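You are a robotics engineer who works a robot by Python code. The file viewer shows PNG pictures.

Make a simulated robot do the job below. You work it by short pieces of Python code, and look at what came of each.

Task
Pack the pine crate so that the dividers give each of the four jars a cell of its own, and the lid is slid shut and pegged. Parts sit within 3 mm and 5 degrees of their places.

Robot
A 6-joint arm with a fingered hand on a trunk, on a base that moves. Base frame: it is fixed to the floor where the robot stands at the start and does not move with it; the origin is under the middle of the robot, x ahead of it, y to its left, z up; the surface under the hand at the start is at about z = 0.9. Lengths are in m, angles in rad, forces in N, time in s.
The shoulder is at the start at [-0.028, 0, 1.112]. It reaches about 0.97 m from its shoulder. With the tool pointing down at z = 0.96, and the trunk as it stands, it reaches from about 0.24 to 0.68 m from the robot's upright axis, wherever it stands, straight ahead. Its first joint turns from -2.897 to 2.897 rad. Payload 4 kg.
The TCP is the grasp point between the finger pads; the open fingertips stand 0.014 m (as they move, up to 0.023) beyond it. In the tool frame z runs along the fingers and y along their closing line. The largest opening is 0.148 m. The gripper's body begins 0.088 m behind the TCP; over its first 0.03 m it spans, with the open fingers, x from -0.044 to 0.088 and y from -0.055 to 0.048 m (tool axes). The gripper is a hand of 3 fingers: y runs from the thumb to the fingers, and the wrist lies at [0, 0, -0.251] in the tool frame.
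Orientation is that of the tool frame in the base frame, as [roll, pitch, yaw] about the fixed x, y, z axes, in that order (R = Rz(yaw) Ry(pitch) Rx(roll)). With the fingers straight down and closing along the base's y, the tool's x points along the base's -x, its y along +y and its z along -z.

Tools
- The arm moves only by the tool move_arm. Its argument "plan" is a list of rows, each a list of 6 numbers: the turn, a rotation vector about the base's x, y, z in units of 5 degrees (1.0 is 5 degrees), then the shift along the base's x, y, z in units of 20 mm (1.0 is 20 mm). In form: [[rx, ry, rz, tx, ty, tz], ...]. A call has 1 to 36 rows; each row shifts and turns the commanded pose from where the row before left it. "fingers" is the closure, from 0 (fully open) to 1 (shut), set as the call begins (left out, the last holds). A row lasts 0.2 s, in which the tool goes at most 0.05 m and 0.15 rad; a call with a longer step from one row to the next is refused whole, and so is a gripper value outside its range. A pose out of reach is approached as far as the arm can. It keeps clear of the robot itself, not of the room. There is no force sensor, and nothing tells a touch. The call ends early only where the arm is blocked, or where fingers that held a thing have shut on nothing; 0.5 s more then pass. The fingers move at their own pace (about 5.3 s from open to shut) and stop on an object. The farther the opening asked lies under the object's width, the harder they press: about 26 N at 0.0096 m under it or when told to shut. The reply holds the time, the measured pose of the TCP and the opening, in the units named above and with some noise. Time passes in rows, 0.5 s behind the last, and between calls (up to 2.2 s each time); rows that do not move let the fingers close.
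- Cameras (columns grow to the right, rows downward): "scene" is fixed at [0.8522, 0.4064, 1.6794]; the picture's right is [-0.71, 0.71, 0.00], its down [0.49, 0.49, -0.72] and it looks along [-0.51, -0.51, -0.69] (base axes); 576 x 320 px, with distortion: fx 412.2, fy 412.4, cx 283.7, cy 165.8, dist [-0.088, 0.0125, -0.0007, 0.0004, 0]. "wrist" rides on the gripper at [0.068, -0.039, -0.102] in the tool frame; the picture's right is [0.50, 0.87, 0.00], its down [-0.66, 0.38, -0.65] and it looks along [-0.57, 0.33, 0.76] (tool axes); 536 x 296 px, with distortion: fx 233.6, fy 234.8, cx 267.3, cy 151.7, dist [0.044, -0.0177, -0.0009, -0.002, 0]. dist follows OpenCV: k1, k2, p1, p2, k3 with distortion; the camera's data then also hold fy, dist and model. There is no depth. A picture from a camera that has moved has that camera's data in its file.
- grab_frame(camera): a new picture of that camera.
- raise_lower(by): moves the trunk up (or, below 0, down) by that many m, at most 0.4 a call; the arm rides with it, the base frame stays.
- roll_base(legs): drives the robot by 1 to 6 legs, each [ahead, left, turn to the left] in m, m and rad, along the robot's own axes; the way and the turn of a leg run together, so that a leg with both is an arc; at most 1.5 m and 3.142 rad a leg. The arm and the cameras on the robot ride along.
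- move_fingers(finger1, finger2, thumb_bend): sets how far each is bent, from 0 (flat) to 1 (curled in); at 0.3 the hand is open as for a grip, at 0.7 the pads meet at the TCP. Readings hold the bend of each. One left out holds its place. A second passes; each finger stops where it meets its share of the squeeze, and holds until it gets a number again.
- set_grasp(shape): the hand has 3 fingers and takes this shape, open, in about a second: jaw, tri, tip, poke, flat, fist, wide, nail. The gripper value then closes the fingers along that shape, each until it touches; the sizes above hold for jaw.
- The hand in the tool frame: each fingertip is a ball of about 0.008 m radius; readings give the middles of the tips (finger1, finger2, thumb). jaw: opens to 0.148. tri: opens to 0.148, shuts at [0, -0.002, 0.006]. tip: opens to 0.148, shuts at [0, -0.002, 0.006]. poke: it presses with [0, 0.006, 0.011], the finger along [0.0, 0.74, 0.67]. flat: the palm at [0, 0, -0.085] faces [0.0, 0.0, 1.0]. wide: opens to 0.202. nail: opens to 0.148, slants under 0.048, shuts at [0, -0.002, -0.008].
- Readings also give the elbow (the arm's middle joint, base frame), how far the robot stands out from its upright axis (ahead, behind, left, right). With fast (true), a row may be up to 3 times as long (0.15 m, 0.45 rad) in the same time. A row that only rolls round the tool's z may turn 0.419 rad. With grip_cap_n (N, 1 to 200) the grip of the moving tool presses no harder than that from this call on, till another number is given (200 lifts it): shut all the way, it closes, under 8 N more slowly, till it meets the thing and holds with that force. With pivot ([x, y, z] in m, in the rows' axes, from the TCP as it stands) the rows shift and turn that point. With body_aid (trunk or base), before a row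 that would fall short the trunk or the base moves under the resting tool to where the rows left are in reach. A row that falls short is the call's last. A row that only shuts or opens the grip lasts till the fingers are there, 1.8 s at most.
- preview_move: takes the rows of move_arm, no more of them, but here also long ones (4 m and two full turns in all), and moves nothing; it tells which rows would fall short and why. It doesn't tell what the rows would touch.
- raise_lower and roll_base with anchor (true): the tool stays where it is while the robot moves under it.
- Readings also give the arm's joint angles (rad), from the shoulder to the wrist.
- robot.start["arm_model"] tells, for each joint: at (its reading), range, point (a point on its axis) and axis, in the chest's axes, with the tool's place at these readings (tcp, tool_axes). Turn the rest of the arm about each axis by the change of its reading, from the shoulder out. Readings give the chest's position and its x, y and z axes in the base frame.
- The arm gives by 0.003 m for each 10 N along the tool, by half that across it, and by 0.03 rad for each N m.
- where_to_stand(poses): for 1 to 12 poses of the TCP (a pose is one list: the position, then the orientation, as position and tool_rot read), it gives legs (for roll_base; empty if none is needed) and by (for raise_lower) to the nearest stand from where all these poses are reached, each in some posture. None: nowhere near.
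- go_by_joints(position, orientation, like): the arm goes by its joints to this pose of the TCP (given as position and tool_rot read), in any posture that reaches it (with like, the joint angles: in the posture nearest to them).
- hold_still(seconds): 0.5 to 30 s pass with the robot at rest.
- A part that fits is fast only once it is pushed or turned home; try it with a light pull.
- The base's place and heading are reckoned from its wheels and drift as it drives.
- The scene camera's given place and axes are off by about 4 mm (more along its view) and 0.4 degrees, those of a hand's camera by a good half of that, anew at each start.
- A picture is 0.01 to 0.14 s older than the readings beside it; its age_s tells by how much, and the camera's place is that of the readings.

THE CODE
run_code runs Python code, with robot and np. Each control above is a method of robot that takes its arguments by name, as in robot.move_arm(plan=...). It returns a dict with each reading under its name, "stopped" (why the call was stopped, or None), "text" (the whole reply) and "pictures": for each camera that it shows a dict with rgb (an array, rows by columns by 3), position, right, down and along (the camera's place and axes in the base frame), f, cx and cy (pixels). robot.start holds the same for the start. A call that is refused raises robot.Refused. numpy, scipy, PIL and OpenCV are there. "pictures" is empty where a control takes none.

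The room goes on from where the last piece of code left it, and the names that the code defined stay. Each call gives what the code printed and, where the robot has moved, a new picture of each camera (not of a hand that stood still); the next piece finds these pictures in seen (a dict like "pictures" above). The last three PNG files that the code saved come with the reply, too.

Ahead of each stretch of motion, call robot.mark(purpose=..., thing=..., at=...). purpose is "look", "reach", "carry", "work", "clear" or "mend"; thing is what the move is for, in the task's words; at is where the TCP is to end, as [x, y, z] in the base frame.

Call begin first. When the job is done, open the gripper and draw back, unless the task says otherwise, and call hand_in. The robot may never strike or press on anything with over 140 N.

Request:
begin()

```text
The code runs in /workdir/runs/start0.
time: 0.0
position: [0.3451, -0.0249, 1.2464]
tool_rot: [-3.141, 0.0, -3.14]
grip_width: 0.1479
shape: jaw
bend: [0.3, 0.3, 0.3]
fingertips: [[0.0706, 0.0415, 0.0055], [-0.0712, 0.0404, 0.006], [-0.0001, -0.0814, 0.0047]]
joint angles: [0.08, -0.176, 0.0, 1.686, 0.012, 1.489, -1.651]
elbow: [-0.0011, 0.0033, 1.4881]
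trunk travel left (down, up): [-0.263, 0.054]
robot x, y, heading: [-0.0005, 0.0019, 0.002]
stands out: [0.427, 0.286, 0.36, 0.26]
chest position: [-0.0585, -0.0009, 1.117]
chest axes: [[0.9896, 0.0, -0.144], [0.0, 1.0, 0.0], [0.144, 0.0, 0.9896]]
at 0 s; pictures: scene, wrist
```

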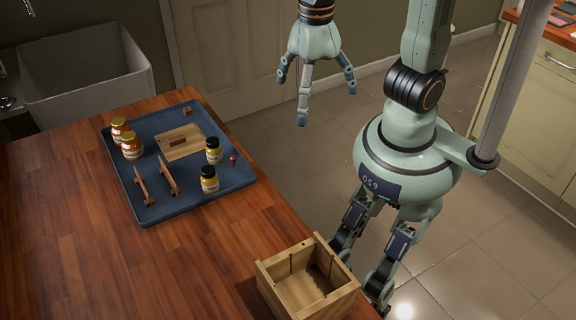

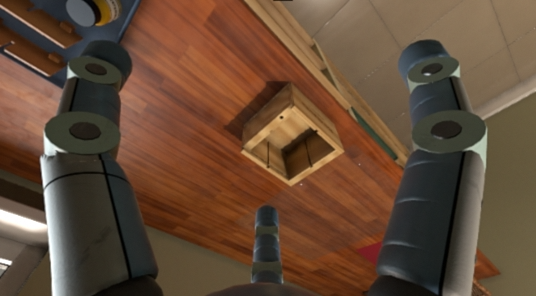

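```python
import numpy as np, cv2, os
from PIL import Image
print(robot.start.keys())
for k,v in robot.start.items():
    if k not in('pictures',): print(k, v)
for c,p in robot.start['pictures'].items():
    print(c,{k:v for k,v in p.items() if k!='rgb'})
def zoom(p,x0,y0,x1,y1,s,name):
    im=p['rgb'] if isinstance(p,dict) else p
    c=cv2.resize(np.ascontiguousarray(im[y0:y1,x0:x1]),None,fx=s,fy=s,interpolation=cv2.INTER_CUBIC)
    Image.fromarray(c).save(name)
S0=robot.start['pictures']['scene'];W0=robot.start['pictures']['wrist']
zoom(S0,90,85,270,235,7,'a.png');zoom(S0,240,220,380,320,8,'b.png');zoom(W0,225,70,365,200,8,'c.png')
print([m for m in dir(robot) if not m.startswith('_')])
```

```text
dict_keys(['stopped', 'text', 'time', 'position', 'tool_rot', 'grip_width', 'shape', 'bend', 'fingertips', 'joint angles', 'elbow', 'trunk travel left (down, up)', 'robot x, y, heading', 'stands out', 'chest position', 'chest axes', 'pictures', 'arm_model'])
stopped None
text time: 0.0
position: [0.3451, -0.0249, 1.2464]
tool_rot: [-3.141, 0.0, -3.14]
grip_width: 0.1479
shape: jaw
bend: [0.3, 0.3, 0.3]
fingertips: [[0.0706, 0.0415, 0.0055], [-0.0712, 0.0404, 0.006], [-0.0001, -0.0814, 0.0047]]
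joint angles: [0.08, -0.176, 0.0, 1.686, 0.012, 1.489, -1.651]
elbow: [-0.0011, 0.0033, 1.4881]
trunk travel left (down, up): [-0.263, 0.054]
robot x, y, heading: [-0.0005, 0.0019, 0.002]
stands out: [0.427, 0.286, 0.36, 0.26]
chest position: [-0.0585, -0.0009, 1.117]
chest axes: [[0.9896, 0.0, -0.144], [0.0, 1.0, 0.0], [0.144, 0.0, 0.9896]]
time 0.0
position [0.3451, -0.0249, 1.2464]
tool_rot [-3.141, 0.0, -3.14]
grip_width 0.1479
shape jaw
bend [0.3, 0.3, 0.3]
fingertips [[0.0706, 0.0415, 0.0055], [-0.0712, 0.0404, 0.006], [-0.0001, -0.0814, 0.0047]]
joint angles [0.08, -0.176, 0.0, 1.686, 0.012, 1.489, -1.651]
elbow [-0.0011, 0.0033, 1.4881]
trunk travel left (down, up) [-0.263, 0.054]
robot x, y, heading [-0.0005, 0.0019, 0.002]
stands out [0.427, 0.286, 0.36, 0.26]
chest position [-0.0585, -0.0009, 1.117]
chest axes [[0.9896, 0.0, -0.144], [0.0, 1.0, 0.0], [0.144, 0.0, 0.9896]]
arm_model {'at': [0.07941, -0.17698, 0.0, 1.68564, 0.01152, 1.48859, -1.65038], 'range': [[-2.86234, 2.86234], [-1.46608, 2.05949], [0.0, 0.0], [0.03491, 2.56563], [-2.86234, 2.86234], [-2.00713, 2.00713], [-3.00197, 3.00197]], 'point': [[0.03, 0.0, -0.1675], [0.03, 0.0, 0.0], [0.0103, 0.0016, 0.1106], [0.0016, 0.0023, 0.3752], [0.1093, -0.0063, 0.4201], [0.3431, -0.0249, 0.4346], [0.3532, -0.0249, 0.3654]], 'axis': [[0.0, 0.0, -1.0], [0.0794, 0.9968, 0.0], [0.0, 0.0, 0.0], [0.0794, 0.9968, 0.0], [0.9949, -0.0792, 0.0621], [0.0786, 0.9968, 0.0115], [0.1443, 0.0001, -0.9895]], 'slides': [False, False, False, False, False, False, False], 'tcp': [0.3793, -0.0249, 0.1866], 'tool_axes': [[-0.9895, 0.0, -0.1443], [0.0, 1.0, 0.0001], [0.1443, 0.0001, -0.9895]]}
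scene {'position': array([0.8522, 0.4064, 1.6794]), 'right': array([-0.7086,  0.7057,  0.    ]), 'down': array([ 0.4861,  0.4881, -0.7249]), 'along': array([-0.5115, -0.5136, -0.6888]), 'f': 412.2, 'cx': 283.7, 'cy': 165.8, 'fy': 412.4, 'dist': array([-0.088 ,  0.0125, -0.0007,  0.0004,  0.    ]), 'model': 'radial', 'age_s': 0.081}
wrist {'position': array([ 0.2774, -0.0629,  1.3479]), 'right': array([-5.005e-01,  8.657e-01, -8.000e-04]), 'down': array([0.6549, 0.3792, 0.6537]), 'along': array([ 0.5662,  0.3268, -0.7567]), 'f': 233.6, 'cx': 267.3, 'cy': 151.7, 'fy': 234.8, 'dist': array([ 0.044 , -0.0177, -0.0009, -0.002 ,  0.    ]), 'model': 'radial', 'age_s': 0.047}
['Refused', 'start']
at 0 s; pictures: a.png, b.png, c.png
```

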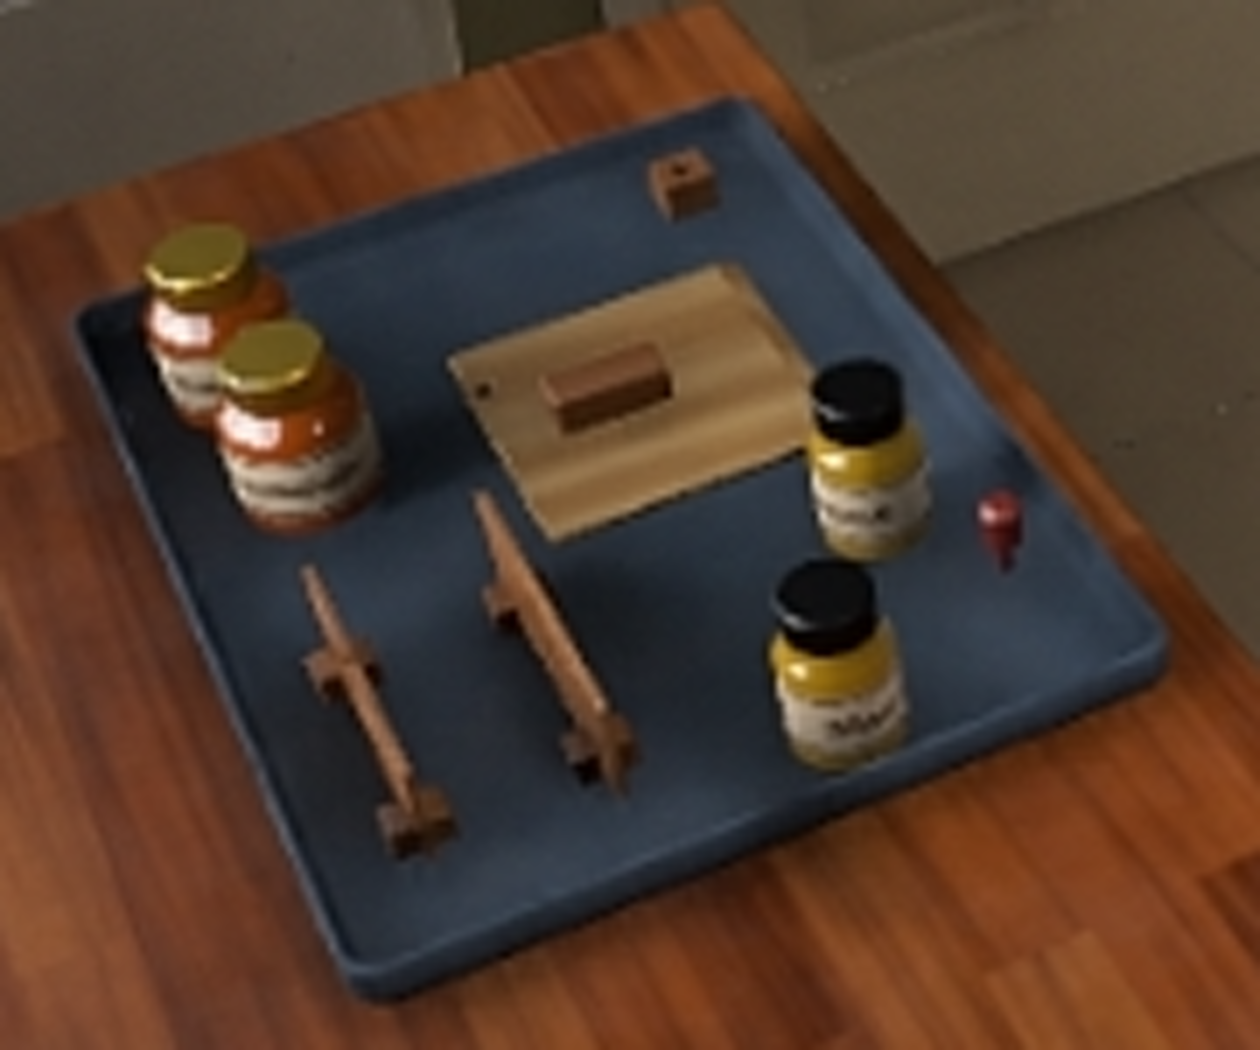

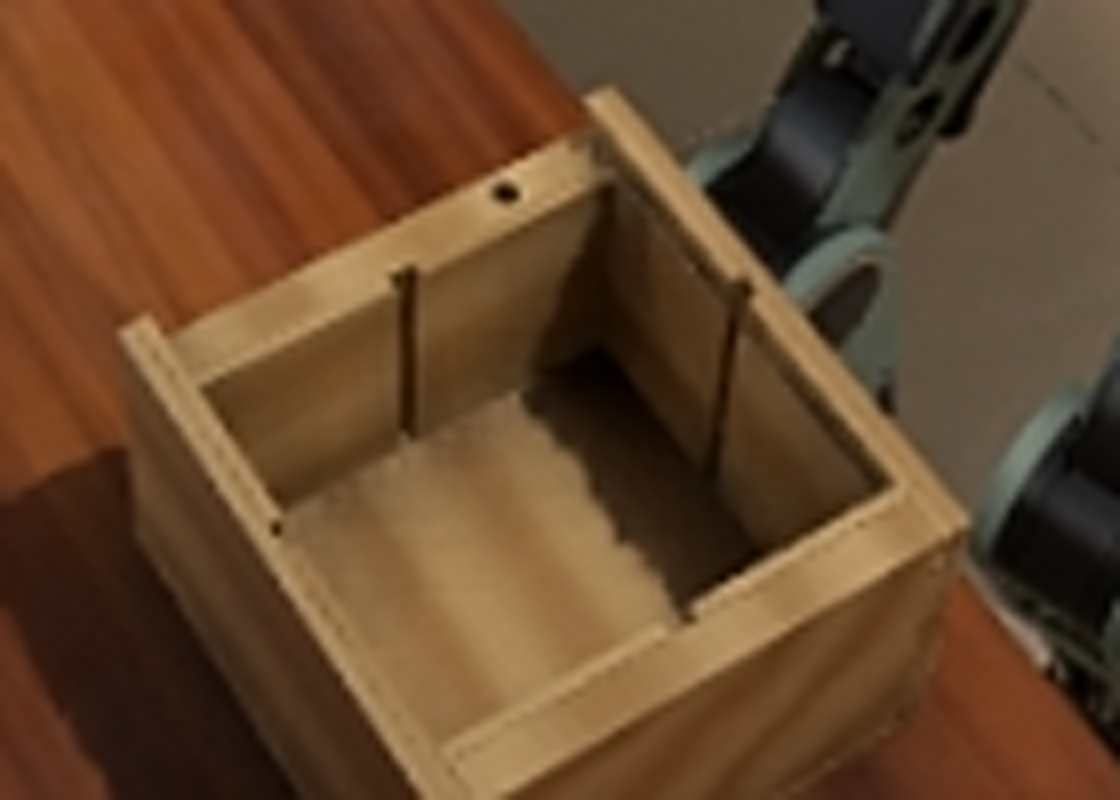

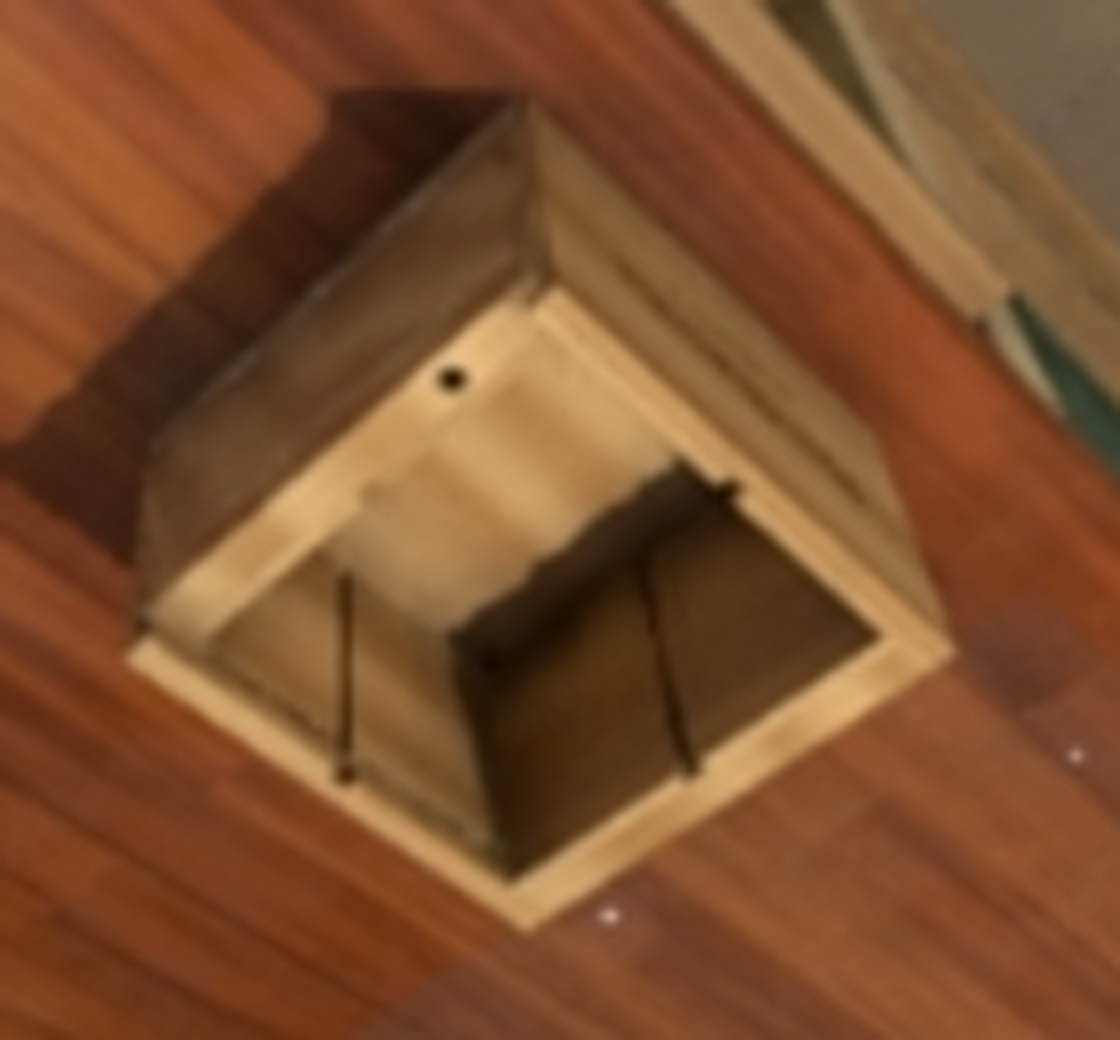

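```python
from scipy.spatial.transform import Rotation as Rot
from scipy.optimize import least_squares
np.set_printoptions(precision=4,suppress=True)
def Kof(p): return np.array([[p['f'],0,p['cx']],[0,p['fy'],p['cy']],[0,0,1.]])
def Rof(p):
    R=np.array([p['right'],p['down'],p['along']],float)
    u,s,vt=np.linalg.svd(R); return u@vt
def ray(p,uv):
    q=cv2.undistortPointsIter(np.array([[uv]],float),Kof(p),np.array(p['dist'],float),None,None,(3,50,1e-9))[0,0]
    d=Rof(p).T@np.array([q[0],q[1],1]);return np.array(p['position'],float),d/np.linalg.norm(d)
def onz(p,uv,z):
    o,d=ray(p,uv);return o+d*(z-o[2])/d[2]
def proj(p,X):
    X=np.atleast_2d(np.array(X,float));Xc=(X-np.array(p['position']))@Rof(p).T
    return cv2.projectPoints(Xc,np.zeros(3),np.zeros(3),Kof(p),np.array(p['dist'],float))[0][:,0]
def tri(*obs):
    A=np.zeros((3,3));b=np.zeros(3);rs=[ray(p,uv) for p,uv in obs]
    for o,d in rs:
        M=np.eye(3)-np.outer(d,d);A+=M;b+=M@o
    X=np.linalg.solve(A,b);return X,[round(float(np.linalg.norm(np.cross(X-o,d))),4) for o,d in rs]
def Z(x0,y0,s): return lambda u,v:(x0+(u+.5)/s-.5,y0+(v+.5)/s-.5)
def avg(cam,n=8):
    ps=[]
    for i in range(n):
        r=robot.grab_frame(camera=cam); ps.append(r['pictures'][cam])
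    p=dict(ps[-1]);p['rgb']=np.mean([q['rgb'].astype(float) for q in ps],0).round().astype(np.uint8)
    for k in('position','right','down','along'): p[k]=np.mean([q[k] for q in ps],0)
    return p
r=robot.grab_frame(camera='wrist');print(r.keys(),r['text'])
zb=Z(240,220,8);zc=Z(225,70,8);za=Z(90,85,7)
for n,a,b in[('hole',(505,192),(452,379)),('near-right top outer',(608,88),(556,288)),('near-left top outer',(968,525),(953,652)),('far-right top outer',(122,332),(128,657)),('slot near',(742,287),(730,489)),('slot far',(275,527),(345,775)),('slot left',(686,616),(692,770)),('slot right',(402,272),(372,492)),('inner near left',(893,484),(880,634))]:
    print(n,tri((S0,zb(*a)),(W0,zc(*b))))
for n,a,z in[('lid c1',(447,360),.91),('lid c2',(727,262),.91),('lid c3',(553,542),.91),('lidhole',(484,390),.91),('peg',(1005,565),.905),('block',(682,170),.925),('d1a',(308,570),.96),('d1b',(408,780),.96),('d2a',(482,494),.96),('d2b',(603,708),.96),('j1',(198,258),.98),('j2',(272,352),.98),('j3',(857,388),.98),('j4',(825,592),.98)]:
    print(n,onz(S0,za(*a),z))
zoom(W0,0,0,150,100,8,'a.png')
```

```text
dict_keys(['stopped', 'text', 'taken', 'pictures']) taken
hole (array([0.4681, 0.0765, 0.978 ]), [0.0001, 0.0001])
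near-right top outer (array([0.4315, 0.0788, 0.9902]), [0.0004, 0.0004])
near-left top outer (array([0.4671, 0.2244, 0.9894]), [0.0001, 0.0001])
far-right top outer (array([0.572 , 0.0447, 0.9904]), [0.0, 0.0])
slot near (array([0.4544, 0.1439, 0.9908]), [0.0002, 0.0002])
slot far (array([0.5816, 0.1115, 0.9904]), [0.0019, 0.0019])
slot left (array([0.5323, 0.1926, 0.9902]), [0.0005, 0.0005])
slot right (array([0.5047, 0.0759, 0.9789]), [0.0007, 0.0007])
inner near left (array([0.4713, 0.2047, 0.9896]), [0.0003, 0.0003])
lid c1 [ 0.4641 -0.5304  0.91  ]
lid c2 [ 0.3396 -0.5009  0.91  ]
lid c3 [ 0.495  -0.4019  0.91  ]
lidhole [ 0.4636 -0.502   0.91  ]
peg [ 0.3737 -0.27    0.905 ]
block [ 0.3241 -0.5532  0.925 ]
d1a [ 0.5913 -0.4009  0.96  ]
d1b [ 0.6202 -0.2839  0.96  ]
d2a [ 0.5226 -0.391   0.96  ]
d2b [ 0.5532 -0.2652  0.96  ]
j1 [ 0.5368 -0.5748  0.98  ]
j2 [ 0.5455 -0.4986  0.98  ]
j3 [ 0.3974 -0.3191  0.98  ]
j4 [ 0.4737 -0.2385  0.98  ]
at 0 s; pictures: a.png
```

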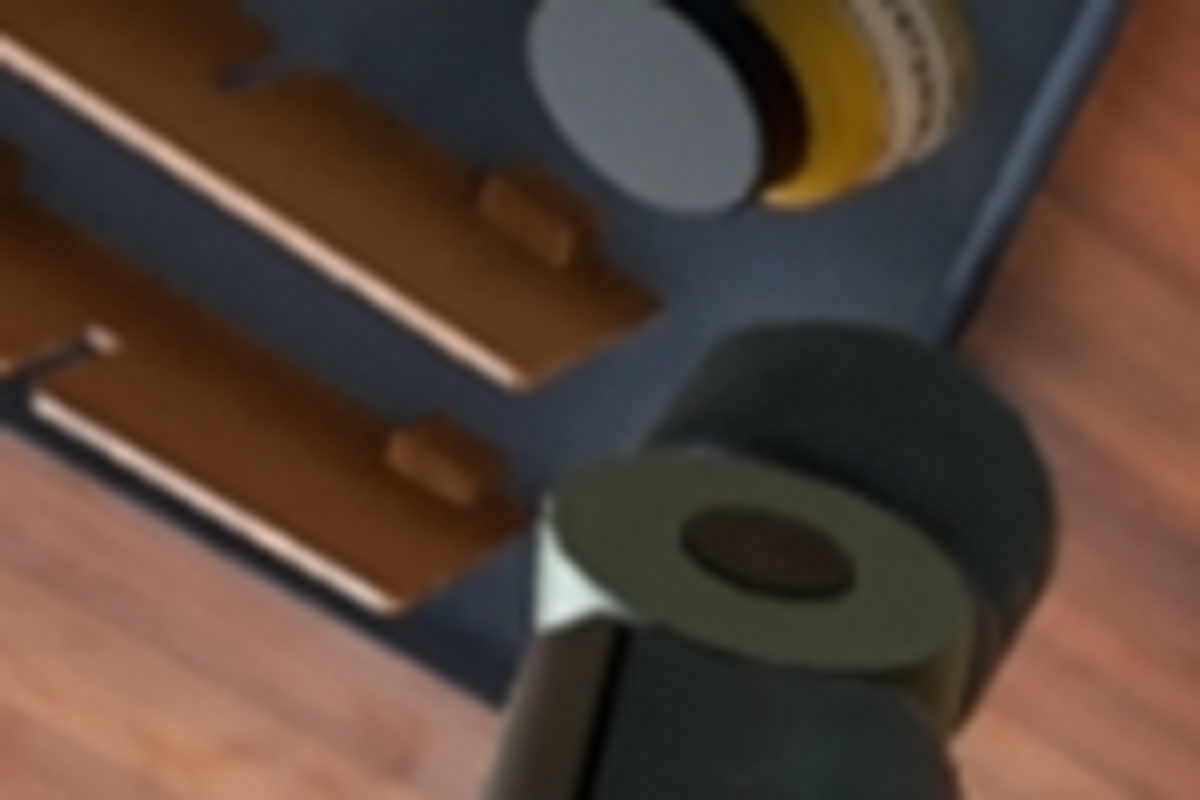

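```python
S0=avg('scene',12);W0=avg('wrist',12)
print(W0['position'],W0['right'],W0['along'])
def ortho(p,cx,cy,w,h,z,ppm,name=None,ang=0,grid=0.02):
    # picture: right = -y (rotated by ang), up = +x
    W=int(w*ppm);H=int(h*ppm)
    jj,ii=np.meshgrid(np.arange(W),np.arange(H))
    a=-(ii-H/2)/ppm;b=-(jj-W/2)/ppm
    X=np.stack([cx+a*np.cos(ang)-b*np.sin(ang),cy+a*np.sin(ang)+b*np.cos(ang),np.full(a.shape,z)],-1).reshape(-1,3)
    uv=projf(p,X).reshape(H,W,2).astype(np.float32)
    im=cv2.remap(p['rgb'],uv[...,0],uv[...,1],cv2.INTER_CUBIC)
    if name: Image.fromarray(im).save(name)
    return im
def projf(p,X):
    X=np.atleast_2d(np.array(X,float));Xc=(X-np.array(p['position']))@Rof(p).T
    x=Xc[:,0]/Xc[:,2];y=Xc[:,1]/Xc[:,2];k1,k2,p1,p2,k3=p['dist'];r2=x*x+y*y;d=1+k1*r2+k2*r2*r2
    u=p['f']*(x*d+2*p1*x*y+p2*(r2+2*x*x))+p['cx'];v=p['fy']*(y*d+p1*(r2+2*y*y)+2*p2*x*y)+p['cy']
    bad=(Xc[:,2]<=0)|(r2>3.5);u[bad]=-1e4;v[bad]=-1e4
    return np.stack([u,v],1)
ortho(S0,0.45,-0.2,1.1,0.6,0.9,1200,'a.png')
zoom(S0,260,0,380,135,8,'b.png')
zw=Z(0,0,8)
for n,a,b in[('d1b',(408,780),(392,607)),('d2b',(603,708),(518,384)),('j4',(825,592),(645,95)),('d2 bottom',(622,795),(665,305))]:
    print(n,tri((S0,za(*a)),(W0,zw(*b))))
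print('notch',onz(W0,zw(32,400),.955),onz(W0,zw(392,607),.955))
for uv in[(191,86),(250,160),(310,232),(380,316)]: print(onz(S0,uv,.9))
P=[[.537,-.575,.96,np.pi,0,np.pi],[.537,-.575,1.08,np.pi,0,np.pi],[.56,.16,.96,np.pi,0,np.pi],[.56,.16,1.08,np.pi,0,np.pi],[.61,-.34,.95,np.pi,0,np.pi],[.37,-.27,.93,np.pi,0,np.pi]]
print(robot.where_to_stand(poses=P)['text'])
```

```text
[ 0.2774 -0.0629  1.3479] [-0.5005  0.8657 -0.0008] [ 0.5662  0.3268 -0.7567]
d1b (array([ 0.6157, -0.3014,  0.9459]), [0.0029, 0.0029])
d2b (array([ 0.5483, -0.2788,  0.9481]), [0.0019, 0.0019])
j4 (array([ 0.4682, -0.2496,  0.9699]), [0.0014, 0.0014])
d2 bottom (array([ 0.5479, -0.2805,  0.8989]), [0.0001, 0.0001])
notch [ 0.5965 -0.3592  0.955 ] [ 0.6101 -0.2991  0.955 ]
[ 0.2178 -0.6878  0.9   ]
[ 0.3235 -0.2577  0.9   ]
[0.3891 0.0292 0.9   ]
[0.4454 0.272  0.9   ]
legs: None
by: None
at 0 s; pictures: scene, wrist, a.png, b.png
```

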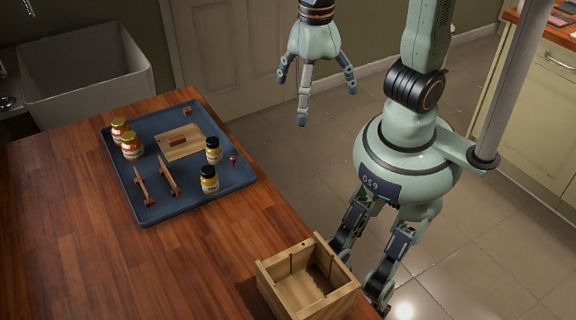

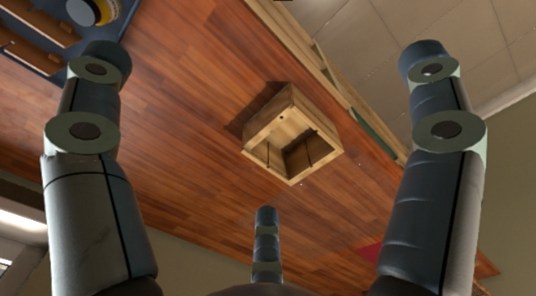

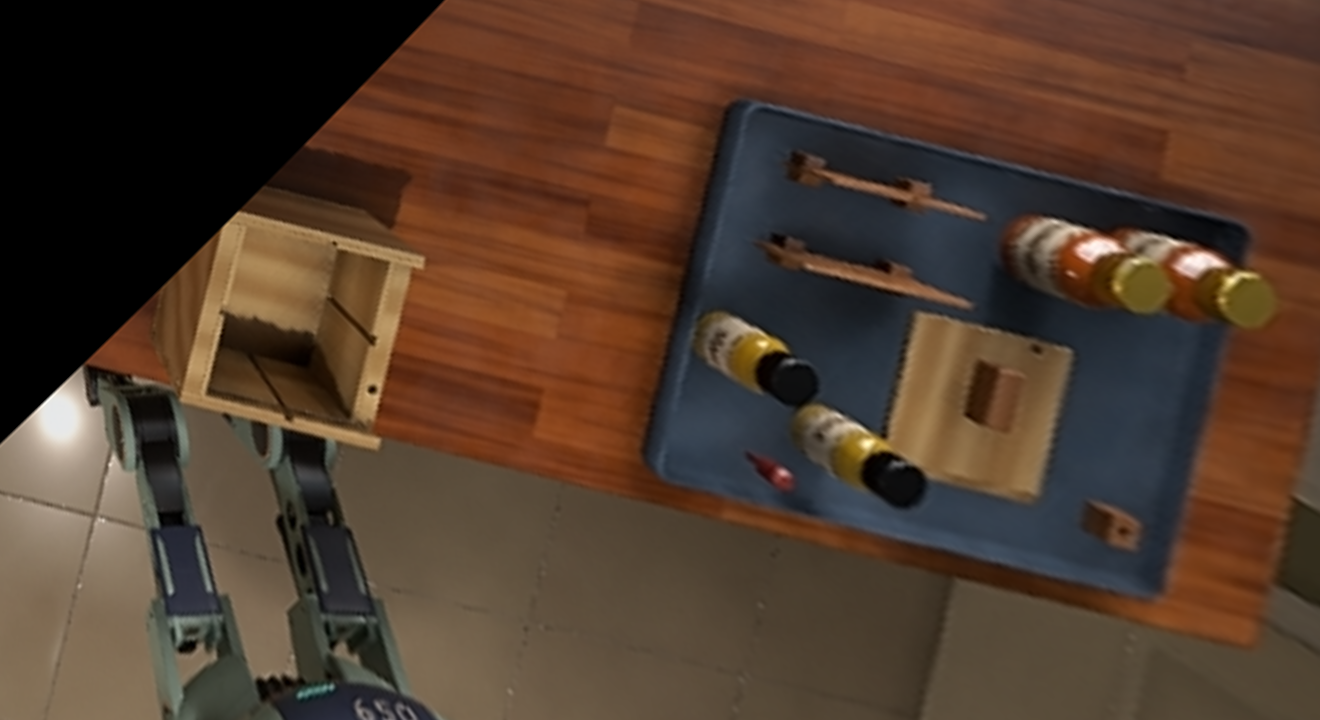

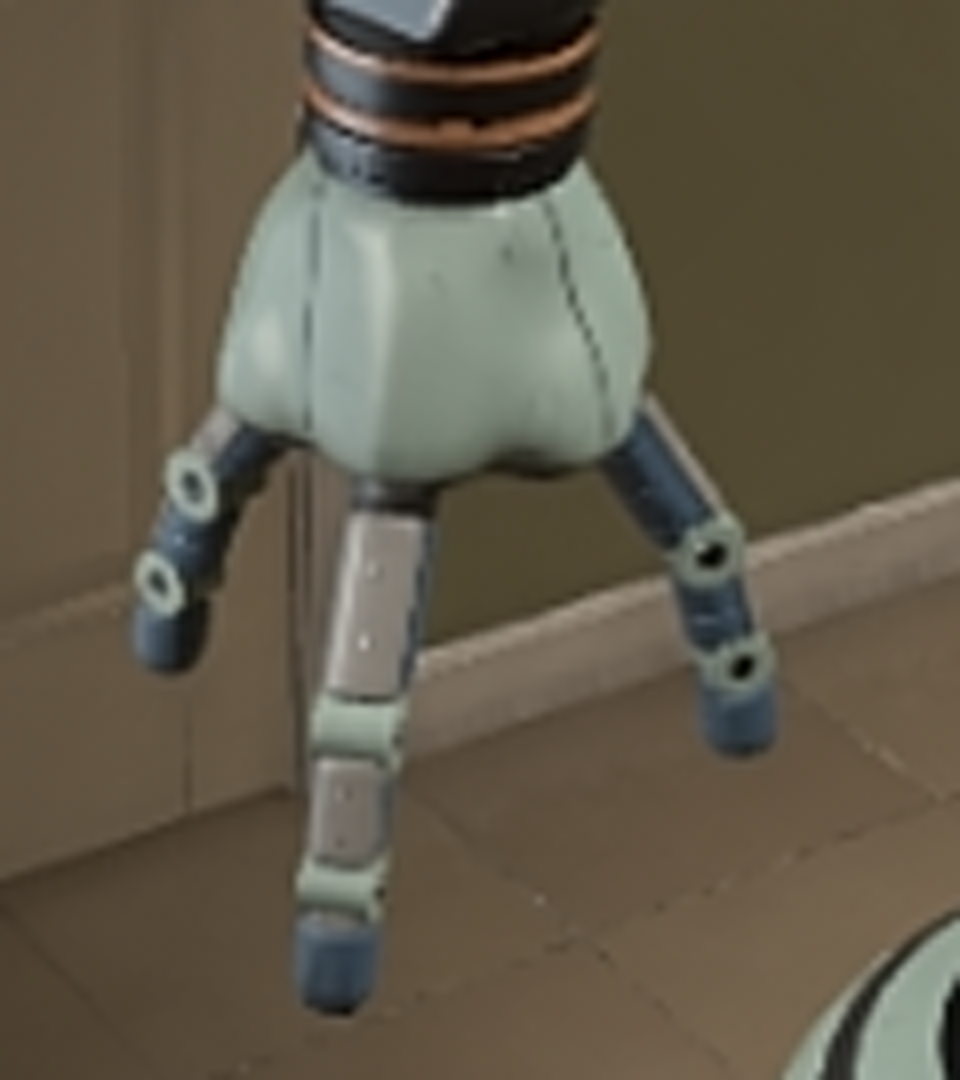

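```python
def D(x,y,z,yaw=np.pi): return [x,y,z,np.pi,0,yaw]
sets={'j1':[D(.53,-.59,.96),D(.53,-.59,1.04)],'j2':[D(.54,-.515,.96),D(.54,-.515,1.04)],'d1':[D(.6,-.36,.94),D(.6,-.36,1.02)],'crate':[D(.56,.16,.96),D(.56,.16,1.06)]}
for ks in[['j1'],['j2'],['d1'],['crate'],['d1','crate'],['j2','crate'],['j1','crate'],['j1','d1','crate']]:
    print(ks,robot.where_to_stand(poses=sum([sets[k] for k in ks],[]))['text'].replace('\n',' '))
for uv in[(378,312),(340,262)]: print(onz(S0,uv,0.05),onz(S0,uv,0.15))
zoom(S0,300,90,520,320,5,'a.png')
zoom(S0,200,130,260,200,14,'b.png')
zoom(S0,140,100,215,170,14,'c.png')
```

```text
['j1'] legs: [[0.0, -0.375, 0.0]] by: 0.0
['j2'] legs: [[0.0, -0.375, 0.0]] by: 0.0
['d1'] legs: [[0.075, -0.075, 0.0]] by: 0.0
['crate'] legs: [[0.075, 0.0, 0.0]] by: 0.0
['d1', 'crate'] legs: [[0.075, -0.075, 0.0]] by: 0.0
['j2', 'crate'] legs: [[0.075, -0.075, 0.0]] by: 0.0
['j1', 'crate'] legs: None by: None
['j1', 'd1', 'crate'] legs: None by: None
[-0.007   0.1085  0.05  ] [0.0457 0.1268 0.15  ]
[-0.0862 -0.1663  0.05  ] [-0.0286 -0.1312  0.15  ]
at 0 s; pictures: scene, wrist, a.png, b.png, c.png
```

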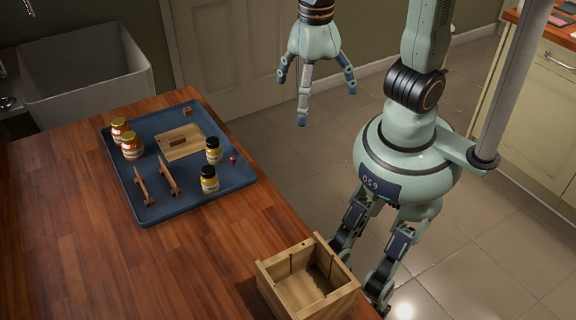

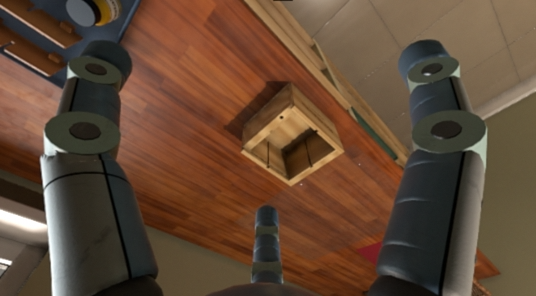

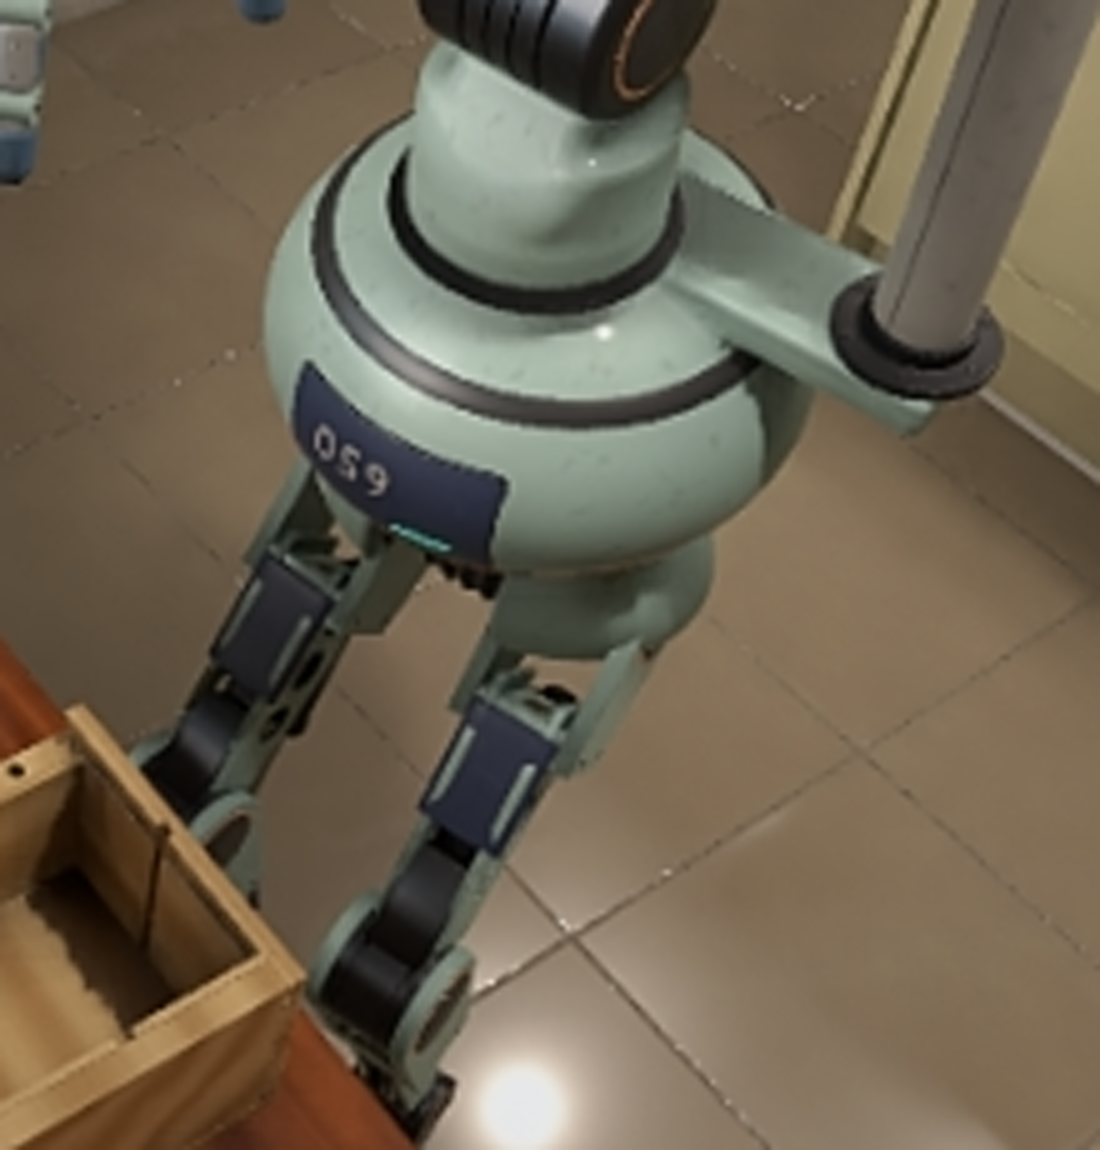

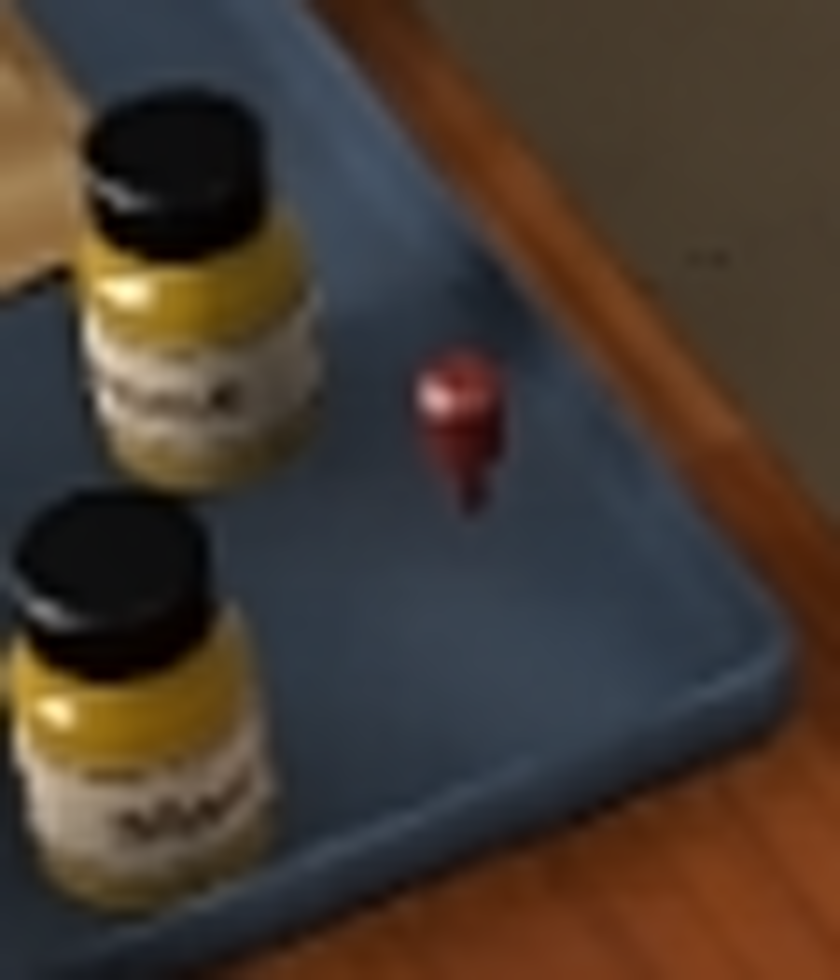

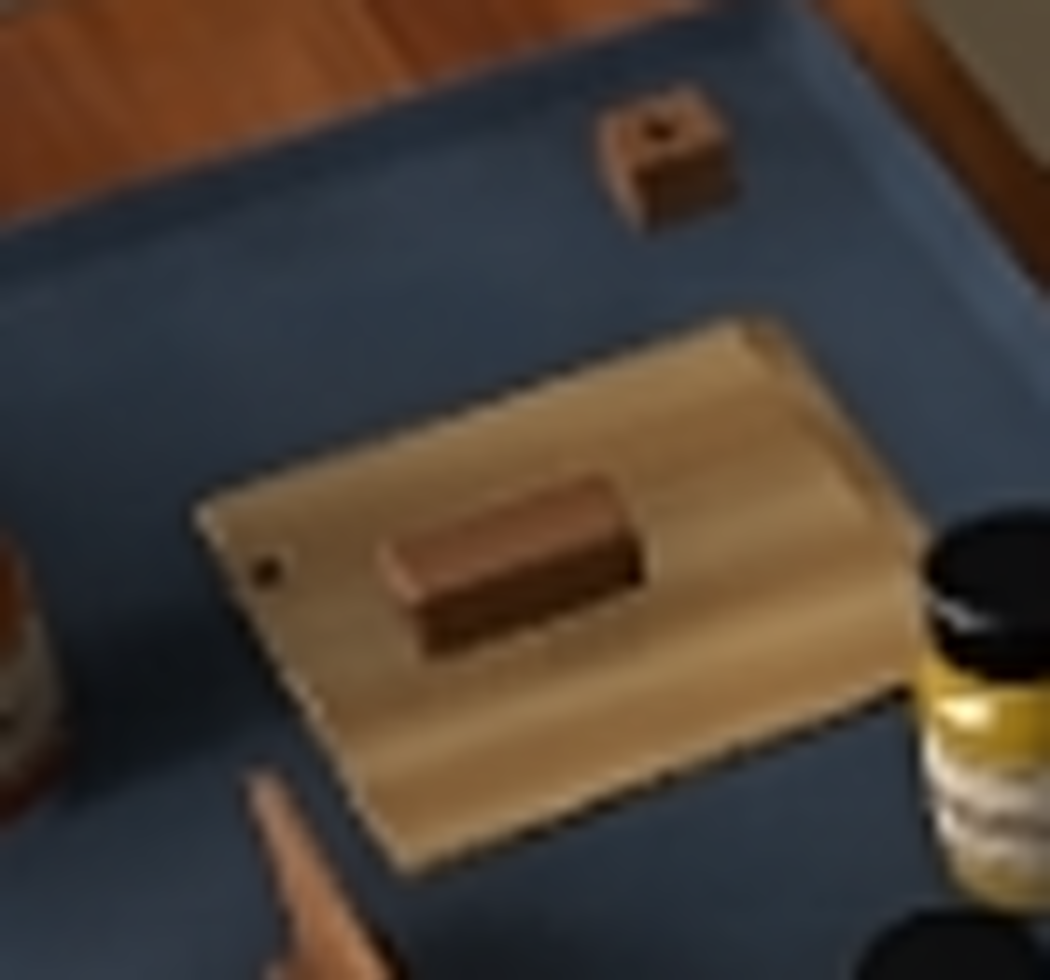

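```python
for uv in[(408,232),(385,270),(378,292),(383,312)]:
    o,d=ray(S0,uv);print(uv,o+d*(0.11-o[1])/d[1])
o,d=ray(S0,(372,185));print(o+d*(0-o[1])/d[1])
p0=np.array(robot.start['position'])
def rel(pts):
    rows=[];p=p0
    for q in pts:
        q=np.array(q);rows.append([0,0,0]+list((q-p)/.02));p=q
    return rows
for pts in([[.565,-.285,1.08],[.565,-.285,.96]],[[.415,.445,1.10],[.415,.445,.96]],[[.58,-.05,1.06],[.58,-.05,.94]],[[.335,-.02,1.0],[.335,-.02,.93]],[[.59,-.3,1.06],[.59,-.3,.96]]):
    rows=rel(pts);rows[0][2]=-18
    print(robot.preview_move(plan=rows)['text'])
```

```text
(408, 232) [-0.0237  0.11    0.5901]
(385, 270) [0.0703 0.11   0.4661]
(378, 292) [0.069  0.11   0.3163]
(383, 312) [-0.0646  0.11   -0.0296]
[0.0836 0.     0.813 ]
every row is in reach
fingertips at the last pose, as now bent (base frame): [[0.606, -0.214, 0.954], [0.606, -0.356, 0.954], [0.483, -0.285, 0.954]]
every row is in reach
fingertips at the last pose, as now bent (base frame): [[0.456, 0.516, 0.954], [0.456, 0.374, 0.954], [0.333, 0.445, 0.954]]
every row is in reach
fingertips at the last pose, as now bent (base frame): [[0.621, 0.021, 0.934], [0.621, -0.121, 0.934], [0.498, -0.05, 0.934]]
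every row is in reach
fingertips at the last pose, as now bent (base frame): [[0.376, 0.051, 0.924], [0.376, -0.091, 0.924], [0.253, -0.02, 0.924]]
every row is in reach
fingertips at the last pose, as now bent (base frame): [[0.631, -0.229, 0.954], [0.631, -0.371, 0.954], [0.508, -0.3, 0.954]]
at 0 s; pictures: scene, wrist
```

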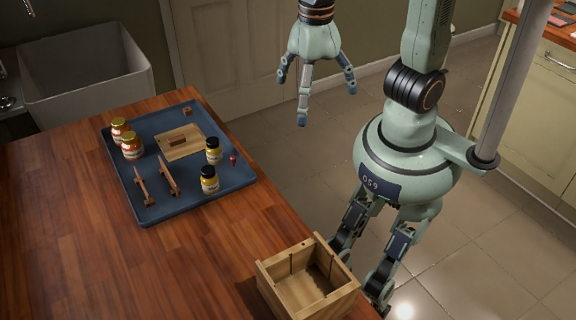

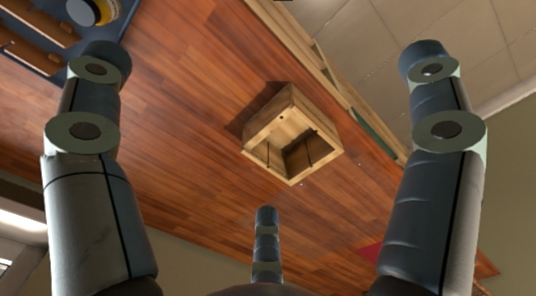

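```python
TH=-0.238
U=np.array([np.cos(TH),np.sin(TH),0]);V=np.array([-np.sin(TH),np.cos(TH),0]);ZZ=np.array([0,0,1.])
RC=np.stack([U,V,ZZ],1)
def toC(X): return np.array(X)@RC
def toB(c): return np.array(c)@RC.T
g=toB([0.115,-0.155,0])[:2]
Vm=np.array([[np.sin(TH),-(1-np.cos(TH))],[1-np.cos(TH),np.sin(TH)]])/TH
leg=np.linalg.solve(Vm,g);print(g,leg)
robot.mark(purpose='reach',thing='divider with the notch up',at=[float(x) for x in toB([0.115+.345,-0.18,1.246])])
r=robot.roll_base(legs=[[float(leg[0]),float(leg[1]),TH]]);print(r['text'])
W1=avg('wrist');S1=avg('scene')
zoom(W1,0,0,536,296,2.5,'a.png')
```

```text
[ 0.0752 -0.1777] [ 0.096 -0.168]
time: 2.2
position: [0.4025, -0.2779, 1.2465]
tool_rot: [-3.14, 0.002, 2.905]
grip_width: 0.1479
shape: jaw
bend: [0.3, 0.3, 0.3]
fingertips: [[0.0706, 0.0415, 0.0055], [-0.0712, 0.0404, 0.006], [-0.0001, -0.0814, 0.0047]]
joint angles: [0.08, -0.176, 0.0, 1.686, 0.012, 1.489, -1.651]
elbow: [0.0708, -0.1717, 1.4914]
trunk travel left (down, up): [-0.263, 0.054]
robot x, y, heading: [0.0711, -0.171, -0.237]
stands out: [0.427, 0.286, 0.361, 0.26]
chest position: [0.0172, -0.1613, 1.1155]
chest axes: [[0.9624, -0.2303, -0.1438], [0.2326, 0.9726, -0.0005], [0.14, -0.0329, 0.9896]]
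at 2 s; pictures: scene, wrist, a.png
```

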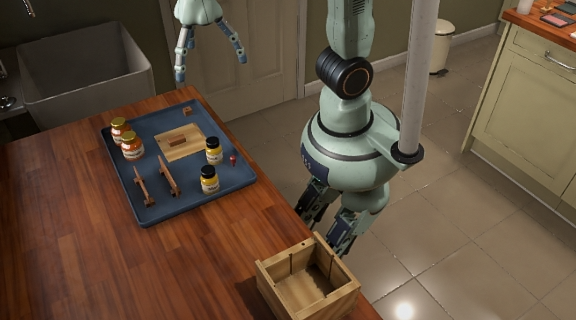

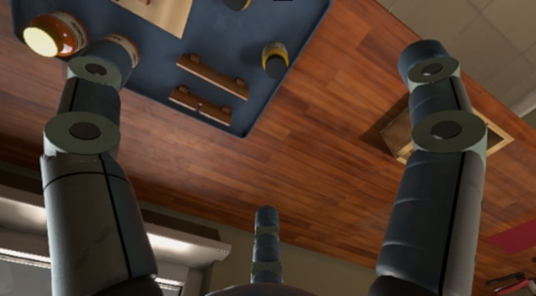

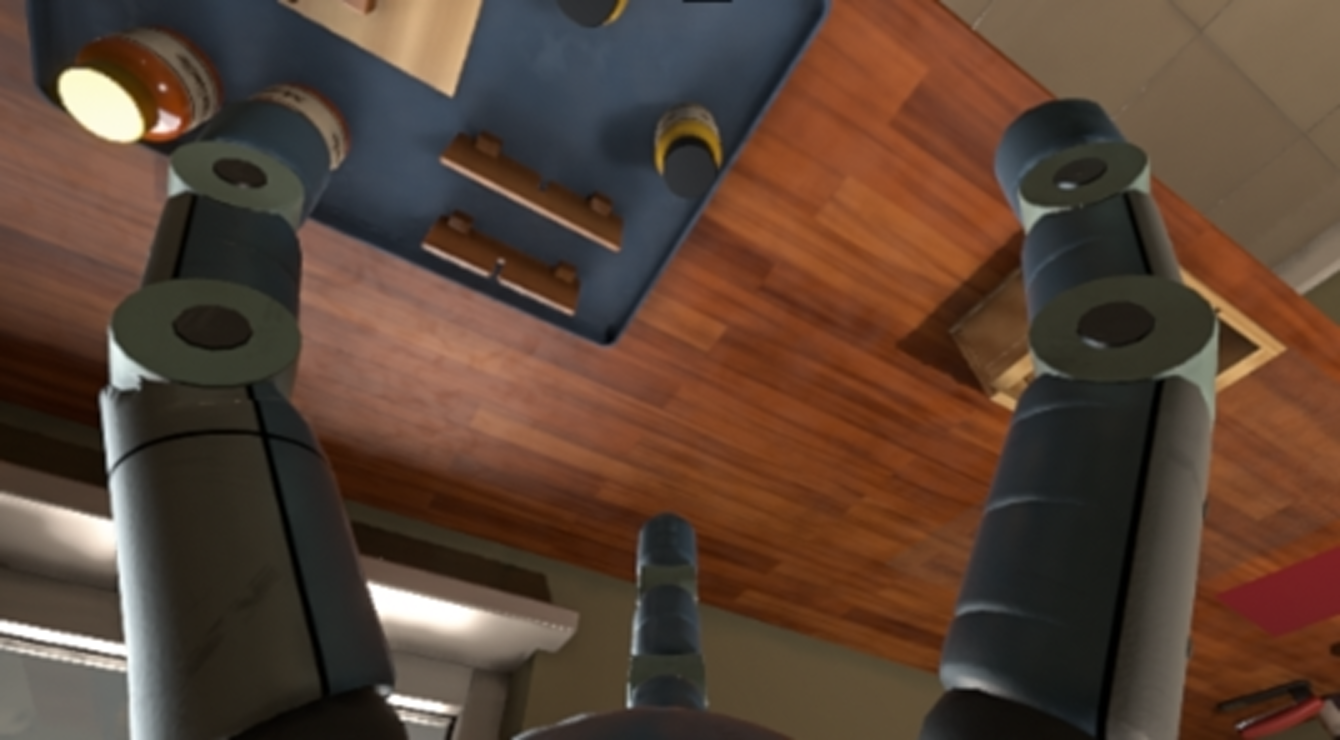

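```python
zoom(W1,155,35,265,135,11,'a.png')
zoom(S1,120,145,195,215,15,'b.png')
r=robot.grab_frame(camera='wrist');print(r['pictures']['wrist']['position'],W1['position'])
```

```text
[ 0.3269 -0.2991  1.3485] [ 0.3269 -0.2991  1.3485]
at 2 s; pictures: a.png, b.png
```

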